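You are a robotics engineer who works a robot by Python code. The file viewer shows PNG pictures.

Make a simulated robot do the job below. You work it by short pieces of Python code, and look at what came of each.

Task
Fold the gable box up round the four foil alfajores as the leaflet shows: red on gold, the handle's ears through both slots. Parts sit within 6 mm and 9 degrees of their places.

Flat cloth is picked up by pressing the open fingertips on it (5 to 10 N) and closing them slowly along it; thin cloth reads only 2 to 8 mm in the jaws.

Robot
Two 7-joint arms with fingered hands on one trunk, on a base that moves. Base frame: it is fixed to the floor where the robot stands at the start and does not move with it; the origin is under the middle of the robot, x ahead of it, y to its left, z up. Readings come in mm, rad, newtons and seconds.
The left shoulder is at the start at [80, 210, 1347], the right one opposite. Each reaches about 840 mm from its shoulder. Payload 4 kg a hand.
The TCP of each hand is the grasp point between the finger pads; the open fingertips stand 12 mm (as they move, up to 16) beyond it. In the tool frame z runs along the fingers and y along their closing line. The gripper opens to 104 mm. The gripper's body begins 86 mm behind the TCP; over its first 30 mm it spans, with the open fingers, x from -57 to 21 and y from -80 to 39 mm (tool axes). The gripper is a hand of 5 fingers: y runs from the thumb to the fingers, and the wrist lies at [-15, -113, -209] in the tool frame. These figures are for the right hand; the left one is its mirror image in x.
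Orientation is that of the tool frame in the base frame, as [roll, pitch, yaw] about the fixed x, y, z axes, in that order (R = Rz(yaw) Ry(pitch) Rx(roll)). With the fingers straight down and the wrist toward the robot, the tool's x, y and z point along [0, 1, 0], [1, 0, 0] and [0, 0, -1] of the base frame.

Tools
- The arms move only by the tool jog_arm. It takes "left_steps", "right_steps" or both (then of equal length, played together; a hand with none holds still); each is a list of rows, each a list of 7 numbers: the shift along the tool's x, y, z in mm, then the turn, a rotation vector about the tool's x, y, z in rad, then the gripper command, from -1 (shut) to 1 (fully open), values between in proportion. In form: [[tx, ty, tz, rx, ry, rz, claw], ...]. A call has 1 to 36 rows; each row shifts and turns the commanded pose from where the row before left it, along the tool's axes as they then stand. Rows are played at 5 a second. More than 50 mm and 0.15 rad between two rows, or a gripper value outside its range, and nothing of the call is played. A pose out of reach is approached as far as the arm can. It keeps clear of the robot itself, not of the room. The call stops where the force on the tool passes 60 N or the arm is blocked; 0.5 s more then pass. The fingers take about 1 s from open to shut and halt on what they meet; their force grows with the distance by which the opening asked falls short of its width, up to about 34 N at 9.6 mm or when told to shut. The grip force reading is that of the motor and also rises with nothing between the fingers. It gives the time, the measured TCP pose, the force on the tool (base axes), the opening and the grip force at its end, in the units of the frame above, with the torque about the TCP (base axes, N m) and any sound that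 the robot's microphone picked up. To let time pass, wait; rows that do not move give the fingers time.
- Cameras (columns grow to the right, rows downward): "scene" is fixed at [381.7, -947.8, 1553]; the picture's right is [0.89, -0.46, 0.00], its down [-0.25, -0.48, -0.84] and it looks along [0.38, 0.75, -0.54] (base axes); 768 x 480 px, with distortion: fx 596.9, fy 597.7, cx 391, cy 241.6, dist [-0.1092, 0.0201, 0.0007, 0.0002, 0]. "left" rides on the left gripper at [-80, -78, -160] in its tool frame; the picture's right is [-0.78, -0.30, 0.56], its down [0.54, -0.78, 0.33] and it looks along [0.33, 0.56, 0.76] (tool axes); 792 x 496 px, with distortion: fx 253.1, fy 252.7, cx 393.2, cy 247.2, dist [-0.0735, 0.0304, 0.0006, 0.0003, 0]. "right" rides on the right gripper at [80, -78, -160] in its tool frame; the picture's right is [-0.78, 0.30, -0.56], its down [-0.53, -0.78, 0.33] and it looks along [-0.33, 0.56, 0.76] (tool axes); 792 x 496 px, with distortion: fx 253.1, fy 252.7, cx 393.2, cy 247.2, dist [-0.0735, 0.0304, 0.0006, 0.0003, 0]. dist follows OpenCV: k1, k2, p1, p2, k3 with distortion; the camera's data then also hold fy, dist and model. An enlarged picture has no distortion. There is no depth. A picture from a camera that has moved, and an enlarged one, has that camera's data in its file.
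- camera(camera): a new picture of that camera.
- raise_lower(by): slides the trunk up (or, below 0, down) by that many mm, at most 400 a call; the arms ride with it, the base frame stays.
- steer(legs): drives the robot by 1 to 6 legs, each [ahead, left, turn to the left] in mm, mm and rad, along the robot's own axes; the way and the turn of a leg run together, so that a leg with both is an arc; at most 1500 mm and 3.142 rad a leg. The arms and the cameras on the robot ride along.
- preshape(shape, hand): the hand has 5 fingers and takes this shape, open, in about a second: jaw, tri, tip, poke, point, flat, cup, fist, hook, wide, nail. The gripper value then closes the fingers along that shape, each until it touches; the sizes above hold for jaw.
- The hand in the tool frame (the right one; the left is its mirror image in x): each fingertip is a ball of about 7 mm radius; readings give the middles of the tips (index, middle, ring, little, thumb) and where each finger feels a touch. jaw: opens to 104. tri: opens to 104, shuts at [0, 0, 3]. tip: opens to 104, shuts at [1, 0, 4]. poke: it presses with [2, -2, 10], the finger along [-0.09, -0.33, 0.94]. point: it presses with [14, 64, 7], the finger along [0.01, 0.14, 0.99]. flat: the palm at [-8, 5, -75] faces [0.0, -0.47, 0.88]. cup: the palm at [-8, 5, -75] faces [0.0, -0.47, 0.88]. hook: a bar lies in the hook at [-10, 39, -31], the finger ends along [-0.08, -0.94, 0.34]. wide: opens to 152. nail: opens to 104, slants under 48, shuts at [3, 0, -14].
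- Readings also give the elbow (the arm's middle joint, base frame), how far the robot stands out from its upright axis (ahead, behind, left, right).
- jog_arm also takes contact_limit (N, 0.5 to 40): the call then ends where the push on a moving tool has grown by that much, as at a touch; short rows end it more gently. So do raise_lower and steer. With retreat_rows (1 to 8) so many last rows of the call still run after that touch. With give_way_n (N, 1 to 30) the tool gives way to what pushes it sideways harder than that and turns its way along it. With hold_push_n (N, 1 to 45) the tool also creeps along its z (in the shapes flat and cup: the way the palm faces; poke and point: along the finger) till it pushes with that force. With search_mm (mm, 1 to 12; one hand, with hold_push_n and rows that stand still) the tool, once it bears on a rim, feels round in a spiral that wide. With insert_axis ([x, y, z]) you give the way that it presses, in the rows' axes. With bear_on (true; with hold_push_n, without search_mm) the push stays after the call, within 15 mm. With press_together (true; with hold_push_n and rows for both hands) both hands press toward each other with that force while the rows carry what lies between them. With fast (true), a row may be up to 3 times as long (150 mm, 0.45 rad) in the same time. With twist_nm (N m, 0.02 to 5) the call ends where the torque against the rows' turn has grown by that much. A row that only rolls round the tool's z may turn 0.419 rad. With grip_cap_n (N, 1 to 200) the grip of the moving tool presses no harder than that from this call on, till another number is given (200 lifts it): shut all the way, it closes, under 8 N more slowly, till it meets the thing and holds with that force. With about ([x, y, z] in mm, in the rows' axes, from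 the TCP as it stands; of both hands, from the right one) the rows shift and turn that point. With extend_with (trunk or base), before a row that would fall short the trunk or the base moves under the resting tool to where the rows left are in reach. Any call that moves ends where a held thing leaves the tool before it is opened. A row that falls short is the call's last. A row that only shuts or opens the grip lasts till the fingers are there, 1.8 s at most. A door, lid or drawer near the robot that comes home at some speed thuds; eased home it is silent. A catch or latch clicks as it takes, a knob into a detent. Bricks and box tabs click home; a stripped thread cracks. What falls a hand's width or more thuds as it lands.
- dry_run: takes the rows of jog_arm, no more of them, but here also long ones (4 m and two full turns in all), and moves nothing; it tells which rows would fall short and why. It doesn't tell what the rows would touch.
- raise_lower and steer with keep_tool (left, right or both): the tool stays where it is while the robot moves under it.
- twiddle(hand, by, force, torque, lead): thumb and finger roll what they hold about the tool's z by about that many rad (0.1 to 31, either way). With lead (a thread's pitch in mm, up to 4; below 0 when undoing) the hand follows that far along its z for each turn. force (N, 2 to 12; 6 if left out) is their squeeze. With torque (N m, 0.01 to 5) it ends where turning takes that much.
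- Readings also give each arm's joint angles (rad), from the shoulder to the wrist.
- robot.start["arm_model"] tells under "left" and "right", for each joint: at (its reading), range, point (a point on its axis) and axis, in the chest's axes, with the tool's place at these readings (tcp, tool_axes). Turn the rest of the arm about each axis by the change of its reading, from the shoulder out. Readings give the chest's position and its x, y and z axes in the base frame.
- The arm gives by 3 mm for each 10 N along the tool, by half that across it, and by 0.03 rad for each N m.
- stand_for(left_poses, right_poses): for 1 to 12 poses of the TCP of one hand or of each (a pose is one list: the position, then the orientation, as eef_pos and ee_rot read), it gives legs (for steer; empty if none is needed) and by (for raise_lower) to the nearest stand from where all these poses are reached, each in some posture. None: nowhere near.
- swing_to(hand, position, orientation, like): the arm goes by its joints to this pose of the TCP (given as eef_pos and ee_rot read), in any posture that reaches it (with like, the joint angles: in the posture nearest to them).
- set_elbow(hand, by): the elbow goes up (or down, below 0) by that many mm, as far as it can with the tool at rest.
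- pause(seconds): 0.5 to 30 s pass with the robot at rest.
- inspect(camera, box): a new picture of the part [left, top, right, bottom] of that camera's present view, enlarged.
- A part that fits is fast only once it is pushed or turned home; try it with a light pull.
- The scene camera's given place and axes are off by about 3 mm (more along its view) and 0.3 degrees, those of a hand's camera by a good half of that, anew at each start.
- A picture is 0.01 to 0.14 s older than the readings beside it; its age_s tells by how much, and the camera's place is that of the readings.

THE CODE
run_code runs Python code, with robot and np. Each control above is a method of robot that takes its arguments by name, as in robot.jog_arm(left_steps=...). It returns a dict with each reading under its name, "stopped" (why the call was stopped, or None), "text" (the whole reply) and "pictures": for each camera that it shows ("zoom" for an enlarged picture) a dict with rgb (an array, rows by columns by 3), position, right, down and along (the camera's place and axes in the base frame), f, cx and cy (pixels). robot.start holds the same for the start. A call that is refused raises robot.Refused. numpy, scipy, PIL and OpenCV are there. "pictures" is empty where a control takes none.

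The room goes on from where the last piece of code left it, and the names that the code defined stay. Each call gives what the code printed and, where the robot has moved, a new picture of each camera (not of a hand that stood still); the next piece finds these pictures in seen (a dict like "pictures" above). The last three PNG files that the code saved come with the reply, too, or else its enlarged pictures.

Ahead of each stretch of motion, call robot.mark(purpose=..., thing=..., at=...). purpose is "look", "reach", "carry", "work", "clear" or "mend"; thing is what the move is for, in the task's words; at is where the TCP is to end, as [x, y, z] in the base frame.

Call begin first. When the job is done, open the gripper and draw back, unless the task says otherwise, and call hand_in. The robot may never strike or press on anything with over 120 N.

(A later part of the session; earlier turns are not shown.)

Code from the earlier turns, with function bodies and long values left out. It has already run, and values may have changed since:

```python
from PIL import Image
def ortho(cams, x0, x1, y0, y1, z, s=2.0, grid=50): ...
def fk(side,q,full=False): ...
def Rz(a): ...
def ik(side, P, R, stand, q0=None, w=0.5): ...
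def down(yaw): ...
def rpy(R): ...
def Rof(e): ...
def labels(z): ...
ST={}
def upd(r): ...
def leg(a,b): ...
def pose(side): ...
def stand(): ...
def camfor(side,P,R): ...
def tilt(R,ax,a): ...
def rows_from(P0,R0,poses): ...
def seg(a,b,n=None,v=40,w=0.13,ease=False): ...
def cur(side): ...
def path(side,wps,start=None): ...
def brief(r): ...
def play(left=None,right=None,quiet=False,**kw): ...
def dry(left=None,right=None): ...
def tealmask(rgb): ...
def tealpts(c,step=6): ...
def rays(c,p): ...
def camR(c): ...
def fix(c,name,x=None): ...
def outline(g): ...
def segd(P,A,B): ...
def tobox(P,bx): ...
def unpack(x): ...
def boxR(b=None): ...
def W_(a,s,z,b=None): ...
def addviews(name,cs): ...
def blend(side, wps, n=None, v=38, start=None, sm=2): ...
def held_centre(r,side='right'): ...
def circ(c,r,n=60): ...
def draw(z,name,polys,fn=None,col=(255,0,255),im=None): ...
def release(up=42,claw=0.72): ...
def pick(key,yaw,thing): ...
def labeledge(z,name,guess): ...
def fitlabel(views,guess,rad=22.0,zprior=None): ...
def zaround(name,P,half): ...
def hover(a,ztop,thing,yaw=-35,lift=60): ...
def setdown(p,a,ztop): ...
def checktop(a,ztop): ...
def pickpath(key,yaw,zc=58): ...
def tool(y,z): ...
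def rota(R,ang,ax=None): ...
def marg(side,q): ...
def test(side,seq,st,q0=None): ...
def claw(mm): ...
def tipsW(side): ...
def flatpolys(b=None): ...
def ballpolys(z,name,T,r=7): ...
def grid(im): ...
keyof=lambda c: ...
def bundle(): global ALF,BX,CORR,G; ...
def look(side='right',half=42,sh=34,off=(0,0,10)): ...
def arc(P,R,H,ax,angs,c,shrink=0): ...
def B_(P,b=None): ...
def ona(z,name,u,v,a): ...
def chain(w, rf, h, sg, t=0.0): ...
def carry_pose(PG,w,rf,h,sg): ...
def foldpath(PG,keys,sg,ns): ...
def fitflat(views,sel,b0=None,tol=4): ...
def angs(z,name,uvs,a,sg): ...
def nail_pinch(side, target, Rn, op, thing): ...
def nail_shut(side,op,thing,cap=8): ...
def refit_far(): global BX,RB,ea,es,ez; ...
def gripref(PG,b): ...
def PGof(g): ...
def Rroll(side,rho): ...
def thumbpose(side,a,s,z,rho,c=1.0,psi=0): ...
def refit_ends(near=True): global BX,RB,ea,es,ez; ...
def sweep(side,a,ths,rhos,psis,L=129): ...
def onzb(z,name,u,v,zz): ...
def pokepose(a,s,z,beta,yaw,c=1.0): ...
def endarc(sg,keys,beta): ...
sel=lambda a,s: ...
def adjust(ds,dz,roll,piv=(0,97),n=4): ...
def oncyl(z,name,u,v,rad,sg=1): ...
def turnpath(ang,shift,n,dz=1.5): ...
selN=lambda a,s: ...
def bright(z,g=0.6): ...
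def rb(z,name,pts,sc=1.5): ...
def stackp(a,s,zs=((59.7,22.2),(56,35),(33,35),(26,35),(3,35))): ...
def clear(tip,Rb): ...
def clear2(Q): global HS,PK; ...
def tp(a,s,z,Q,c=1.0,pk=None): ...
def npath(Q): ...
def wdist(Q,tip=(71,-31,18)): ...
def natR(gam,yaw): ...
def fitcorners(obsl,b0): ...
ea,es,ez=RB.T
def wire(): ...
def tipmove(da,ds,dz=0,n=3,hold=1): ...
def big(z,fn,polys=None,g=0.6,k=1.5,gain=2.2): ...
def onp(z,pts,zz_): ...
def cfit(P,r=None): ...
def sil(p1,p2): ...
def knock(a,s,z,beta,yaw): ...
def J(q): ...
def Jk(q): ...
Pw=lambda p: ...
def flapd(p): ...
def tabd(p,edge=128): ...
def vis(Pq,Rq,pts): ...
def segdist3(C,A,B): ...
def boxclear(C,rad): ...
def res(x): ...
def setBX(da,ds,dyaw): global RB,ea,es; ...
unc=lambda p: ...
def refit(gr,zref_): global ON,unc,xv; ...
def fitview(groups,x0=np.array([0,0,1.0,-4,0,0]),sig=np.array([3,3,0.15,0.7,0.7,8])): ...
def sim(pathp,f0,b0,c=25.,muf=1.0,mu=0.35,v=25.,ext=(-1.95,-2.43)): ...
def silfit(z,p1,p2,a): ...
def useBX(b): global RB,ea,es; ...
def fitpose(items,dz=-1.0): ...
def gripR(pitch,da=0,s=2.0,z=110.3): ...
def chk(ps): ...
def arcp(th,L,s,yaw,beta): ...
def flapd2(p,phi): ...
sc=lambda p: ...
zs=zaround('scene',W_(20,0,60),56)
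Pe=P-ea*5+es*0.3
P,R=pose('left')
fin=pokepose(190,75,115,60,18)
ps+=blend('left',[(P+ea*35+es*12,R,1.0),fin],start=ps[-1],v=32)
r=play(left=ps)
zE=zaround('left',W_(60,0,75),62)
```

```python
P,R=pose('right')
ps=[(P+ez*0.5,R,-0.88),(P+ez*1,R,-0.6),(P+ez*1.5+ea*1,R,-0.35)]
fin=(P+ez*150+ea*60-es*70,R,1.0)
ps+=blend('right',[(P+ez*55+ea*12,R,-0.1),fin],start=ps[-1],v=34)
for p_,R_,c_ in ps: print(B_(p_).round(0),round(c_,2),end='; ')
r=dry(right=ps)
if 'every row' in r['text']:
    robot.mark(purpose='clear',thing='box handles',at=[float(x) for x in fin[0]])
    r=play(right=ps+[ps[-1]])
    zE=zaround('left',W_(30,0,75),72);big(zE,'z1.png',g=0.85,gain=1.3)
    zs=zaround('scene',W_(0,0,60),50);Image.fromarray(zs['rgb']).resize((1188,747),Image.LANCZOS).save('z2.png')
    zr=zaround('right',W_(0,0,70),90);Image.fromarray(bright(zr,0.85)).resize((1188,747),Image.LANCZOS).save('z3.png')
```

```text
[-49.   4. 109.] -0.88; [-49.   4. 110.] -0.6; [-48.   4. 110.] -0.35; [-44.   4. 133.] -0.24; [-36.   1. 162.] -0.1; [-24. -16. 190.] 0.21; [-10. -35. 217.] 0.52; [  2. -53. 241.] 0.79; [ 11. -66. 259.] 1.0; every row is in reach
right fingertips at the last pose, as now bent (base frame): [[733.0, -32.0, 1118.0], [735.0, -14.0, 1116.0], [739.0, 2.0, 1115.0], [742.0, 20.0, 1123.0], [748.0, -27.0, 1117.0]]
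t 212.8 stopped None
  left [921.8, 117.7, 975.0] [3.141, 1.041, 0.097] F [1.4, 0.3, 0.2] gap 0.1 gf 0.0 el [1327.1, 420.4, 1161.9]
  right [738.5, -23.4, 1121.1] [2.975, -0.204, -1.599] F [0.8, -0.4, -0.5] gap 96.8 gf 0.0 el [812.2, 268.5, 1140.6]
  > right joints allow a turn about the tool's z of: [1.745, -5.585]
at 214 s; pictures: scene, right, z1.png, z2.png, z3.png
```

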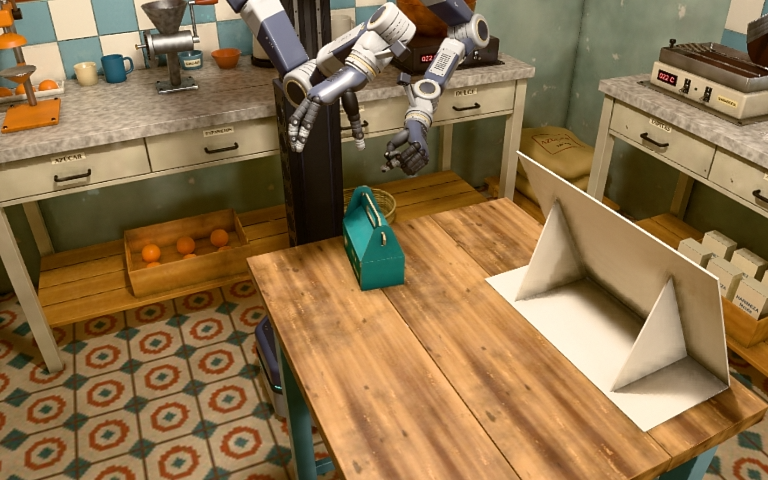

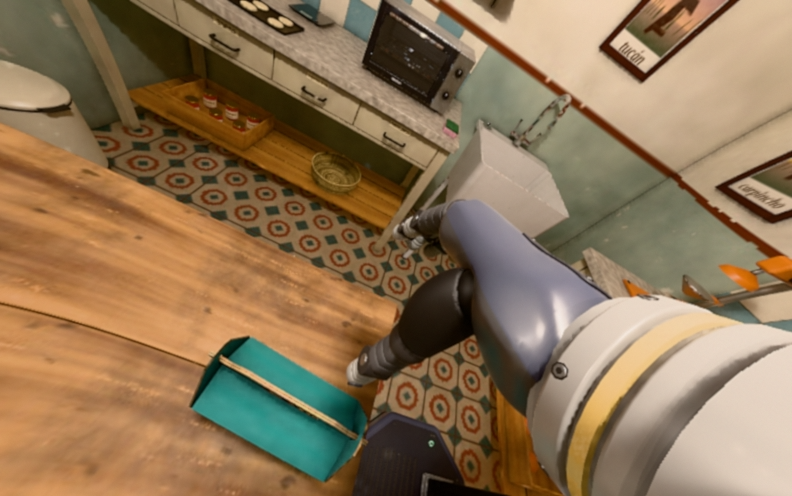

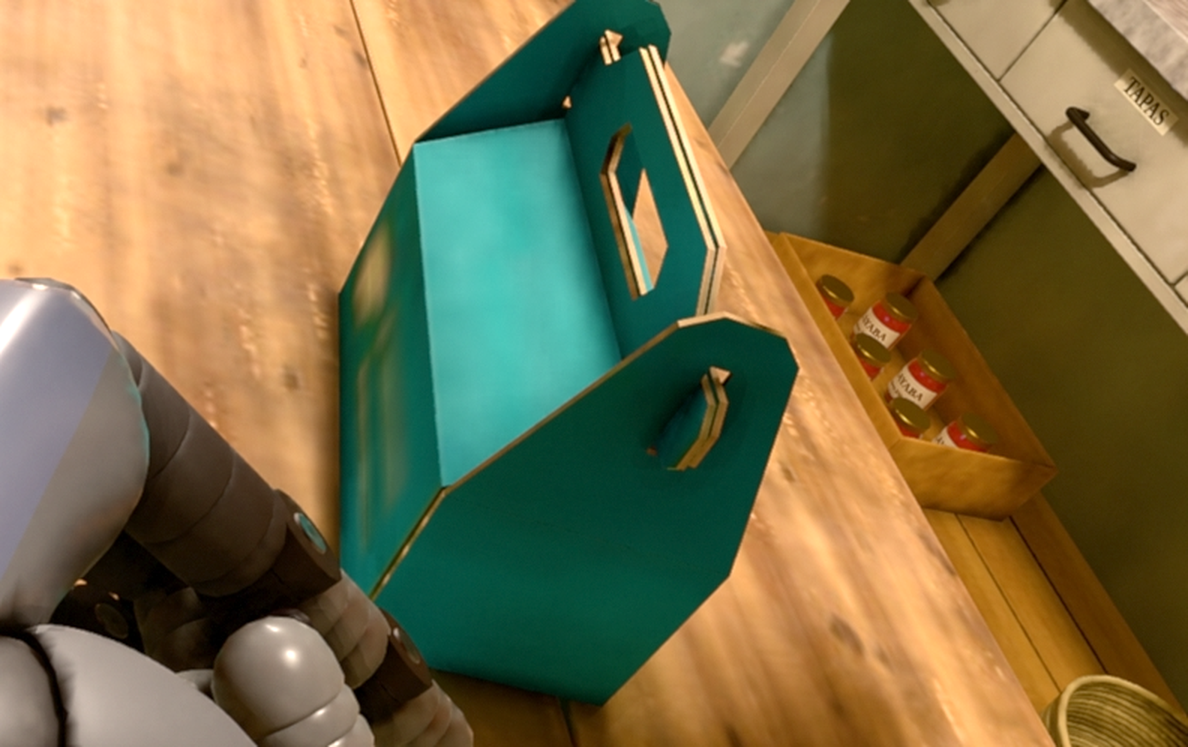

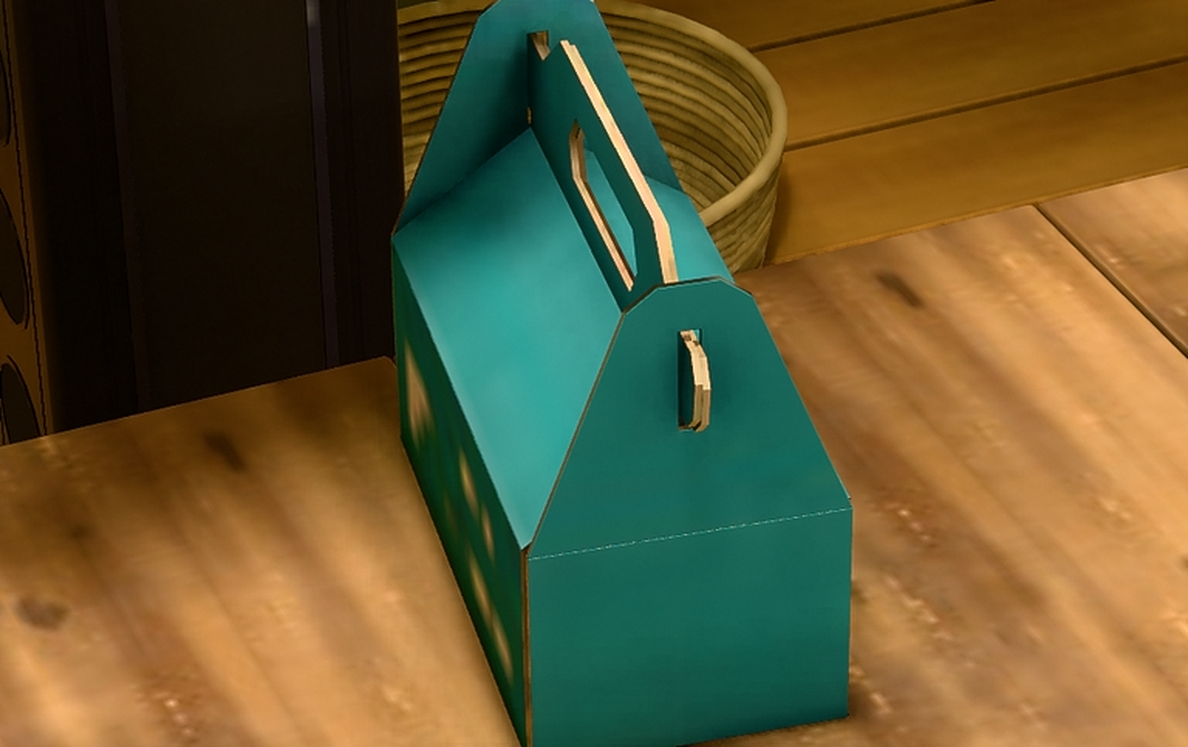

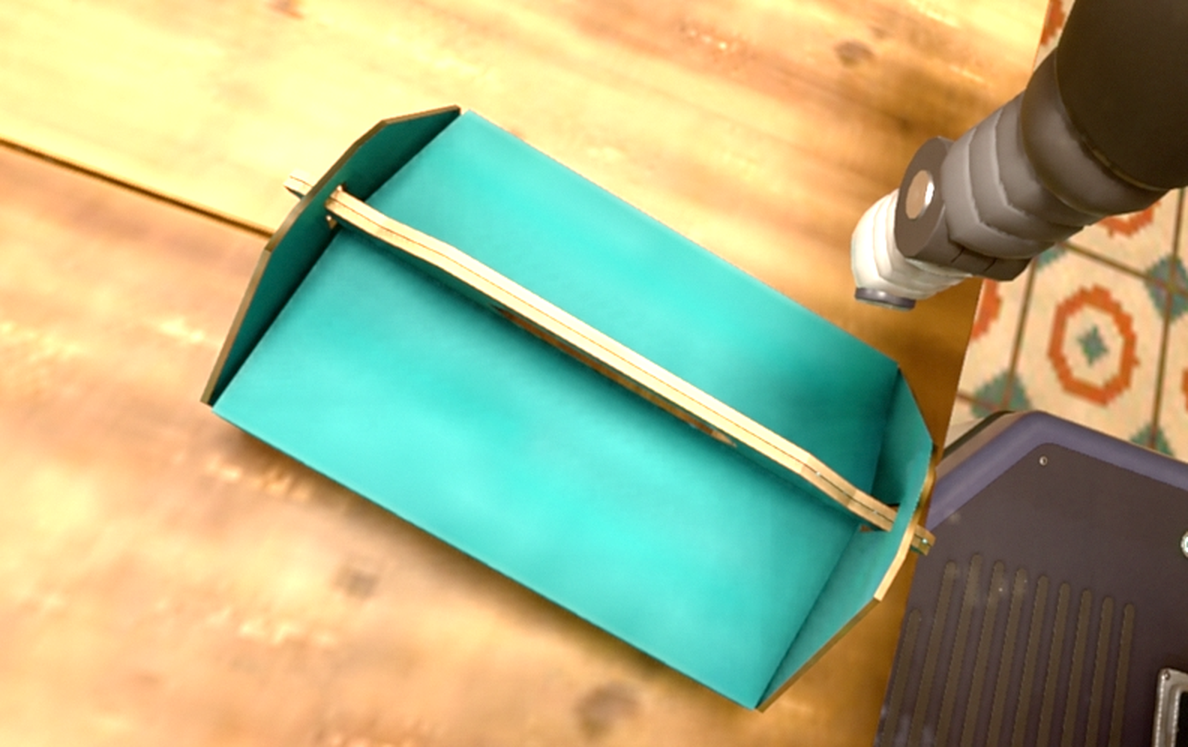

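```python
robot.mark(purpose='clear',thing='closed box',at=[float(x) for x in pose('left')[0]])
r=upd(robot.preshape(shape='jaw',hand='left'));print(r['stopped'],r.get('heard'),r['left_finger_gap'],r['left_force'])
it=[(zE,'left',(375,598),(81,41.7,-1)),(zE,'left',(603,705),(81,-41.7,-1)),(zE,'left',(340,293),(-77.7,42.6,-1))]
bF=fitpose(it,0);useBX(bF)
def closed():
    L=wire()[:-1]
    for sg in(1,-1): L.append([W_(sg*81,s,z) for s,z in((41.7,-1),(41.7,65),(15.8,130),(8,135.8),(-8,135.8),(-15.8,130),(-41.7,65),(-41.7,-1),(41.7,-1))])
    L.append([W_(a,0,z) for a,z in((-91,103),(-91,114),(-84.5,119),(-66,119),(-48,134),(48,134),(66,119),(84.5,119),(91,114),(91,103))]);return L
big(zE,'z1.png',closed(),g=0.85,gain=1.3)
zs=zaround('scene',W_(0,0,60),58);Image.fromarray(draw(zs,'scene',closed())).resize((1188,747),Image.LANCZOS).save('z2.png')
```

```text
None None 93.6 [0.0, -0.6, -0.3]
[797.1 -61.8] -11.6 -0.8 [9.3 6.1 4.1]
at 215 s; pictures: scene, left, z1.png, z2.png
```

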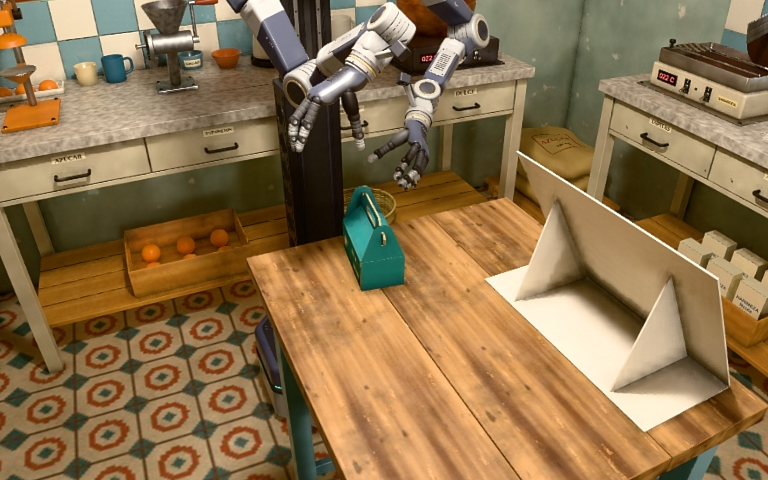

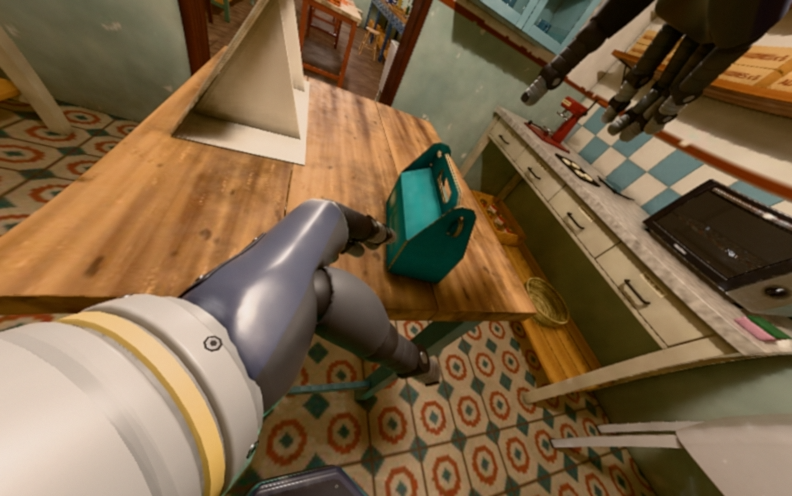

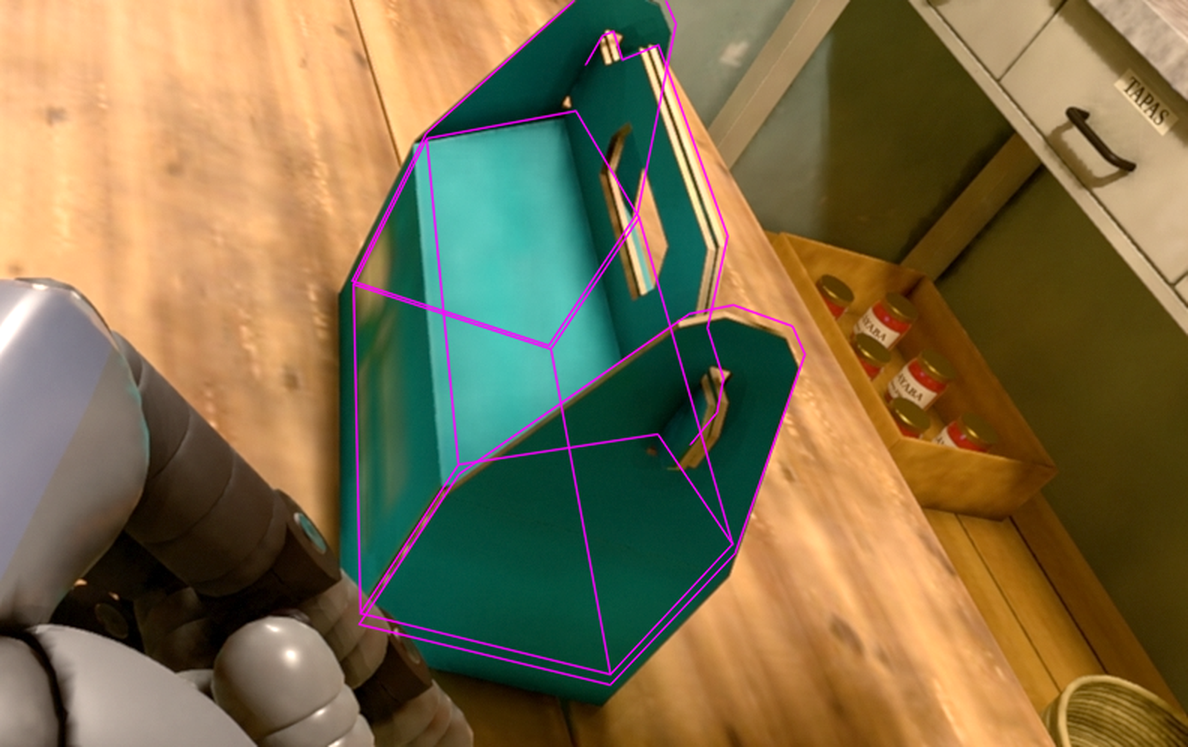

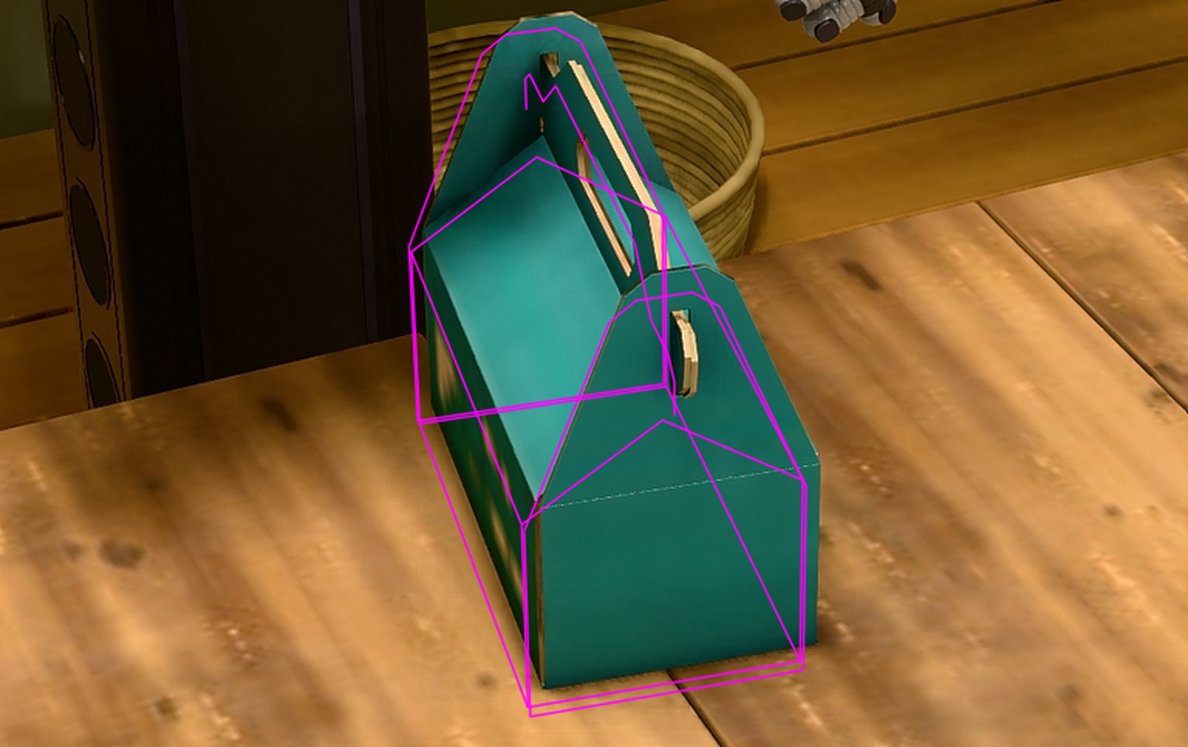

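```python
bF=fitpose(it[1:],0);useBX(bF)
zF=zaround('left',W_(30,0,65),78);big(zF,'z1.png',closed(),g=0.85,gain=1.3)
zs=zaround('scene',W_(0,0,60),58);Image.fromarray(draw(zs,'scene',closed())).resize((1188,747),Image.LANCZOS).save('z2.png')
print([B_(t).round(0) for t in tipsW('left')],[B_(t).round(0) for t in tipsW('right')])
```

```text
[802.9 -54.3] -11.66 0.5 [0.4 0.6]
[array([140.,  92., 114.]), array([144.,  99., 102.]), array([146., 109.,  89.]), array([159., 128.,  82.]), array([246.,  63., 112.])] [array([   3., -125.,  268.]), array([  19., -129.,  263.]), array([  35., -132.,  263.]), array([  55., -129.,  278.]), array([ 25., -12., 247.])]
at 218 s; pictures: z1.png, z2.png
```

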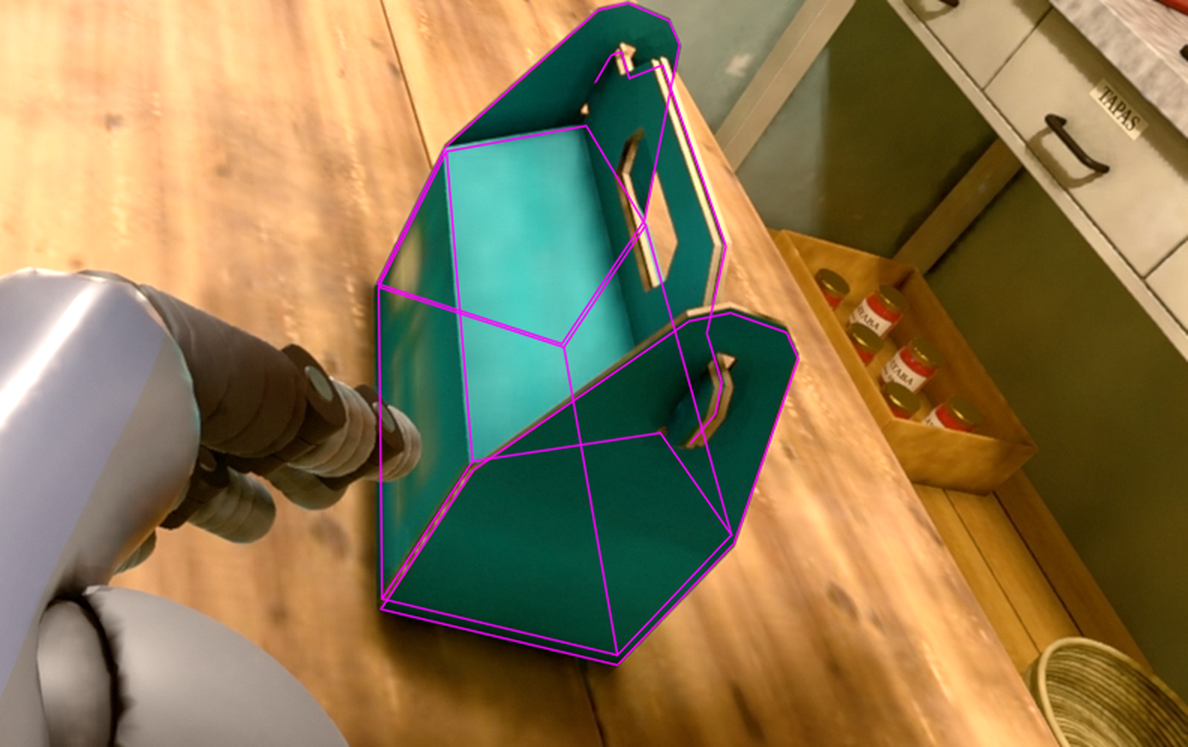

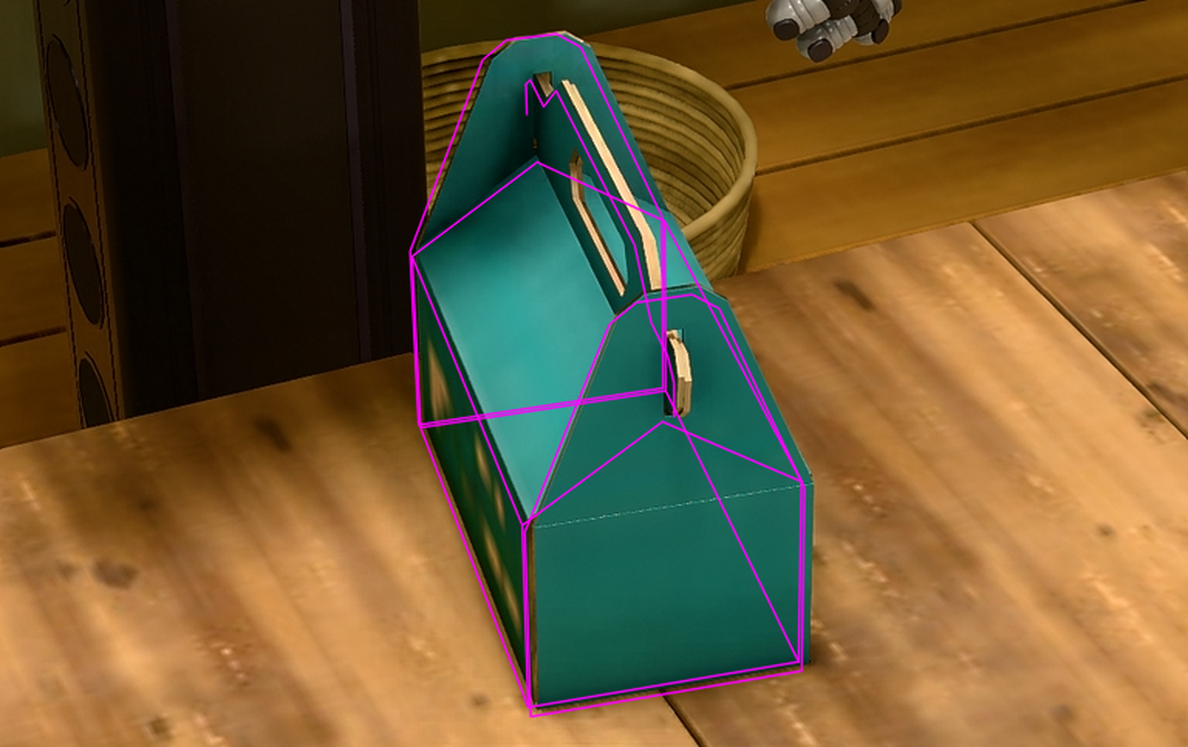

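Request:
hand_in()

```text
Handed in.
```

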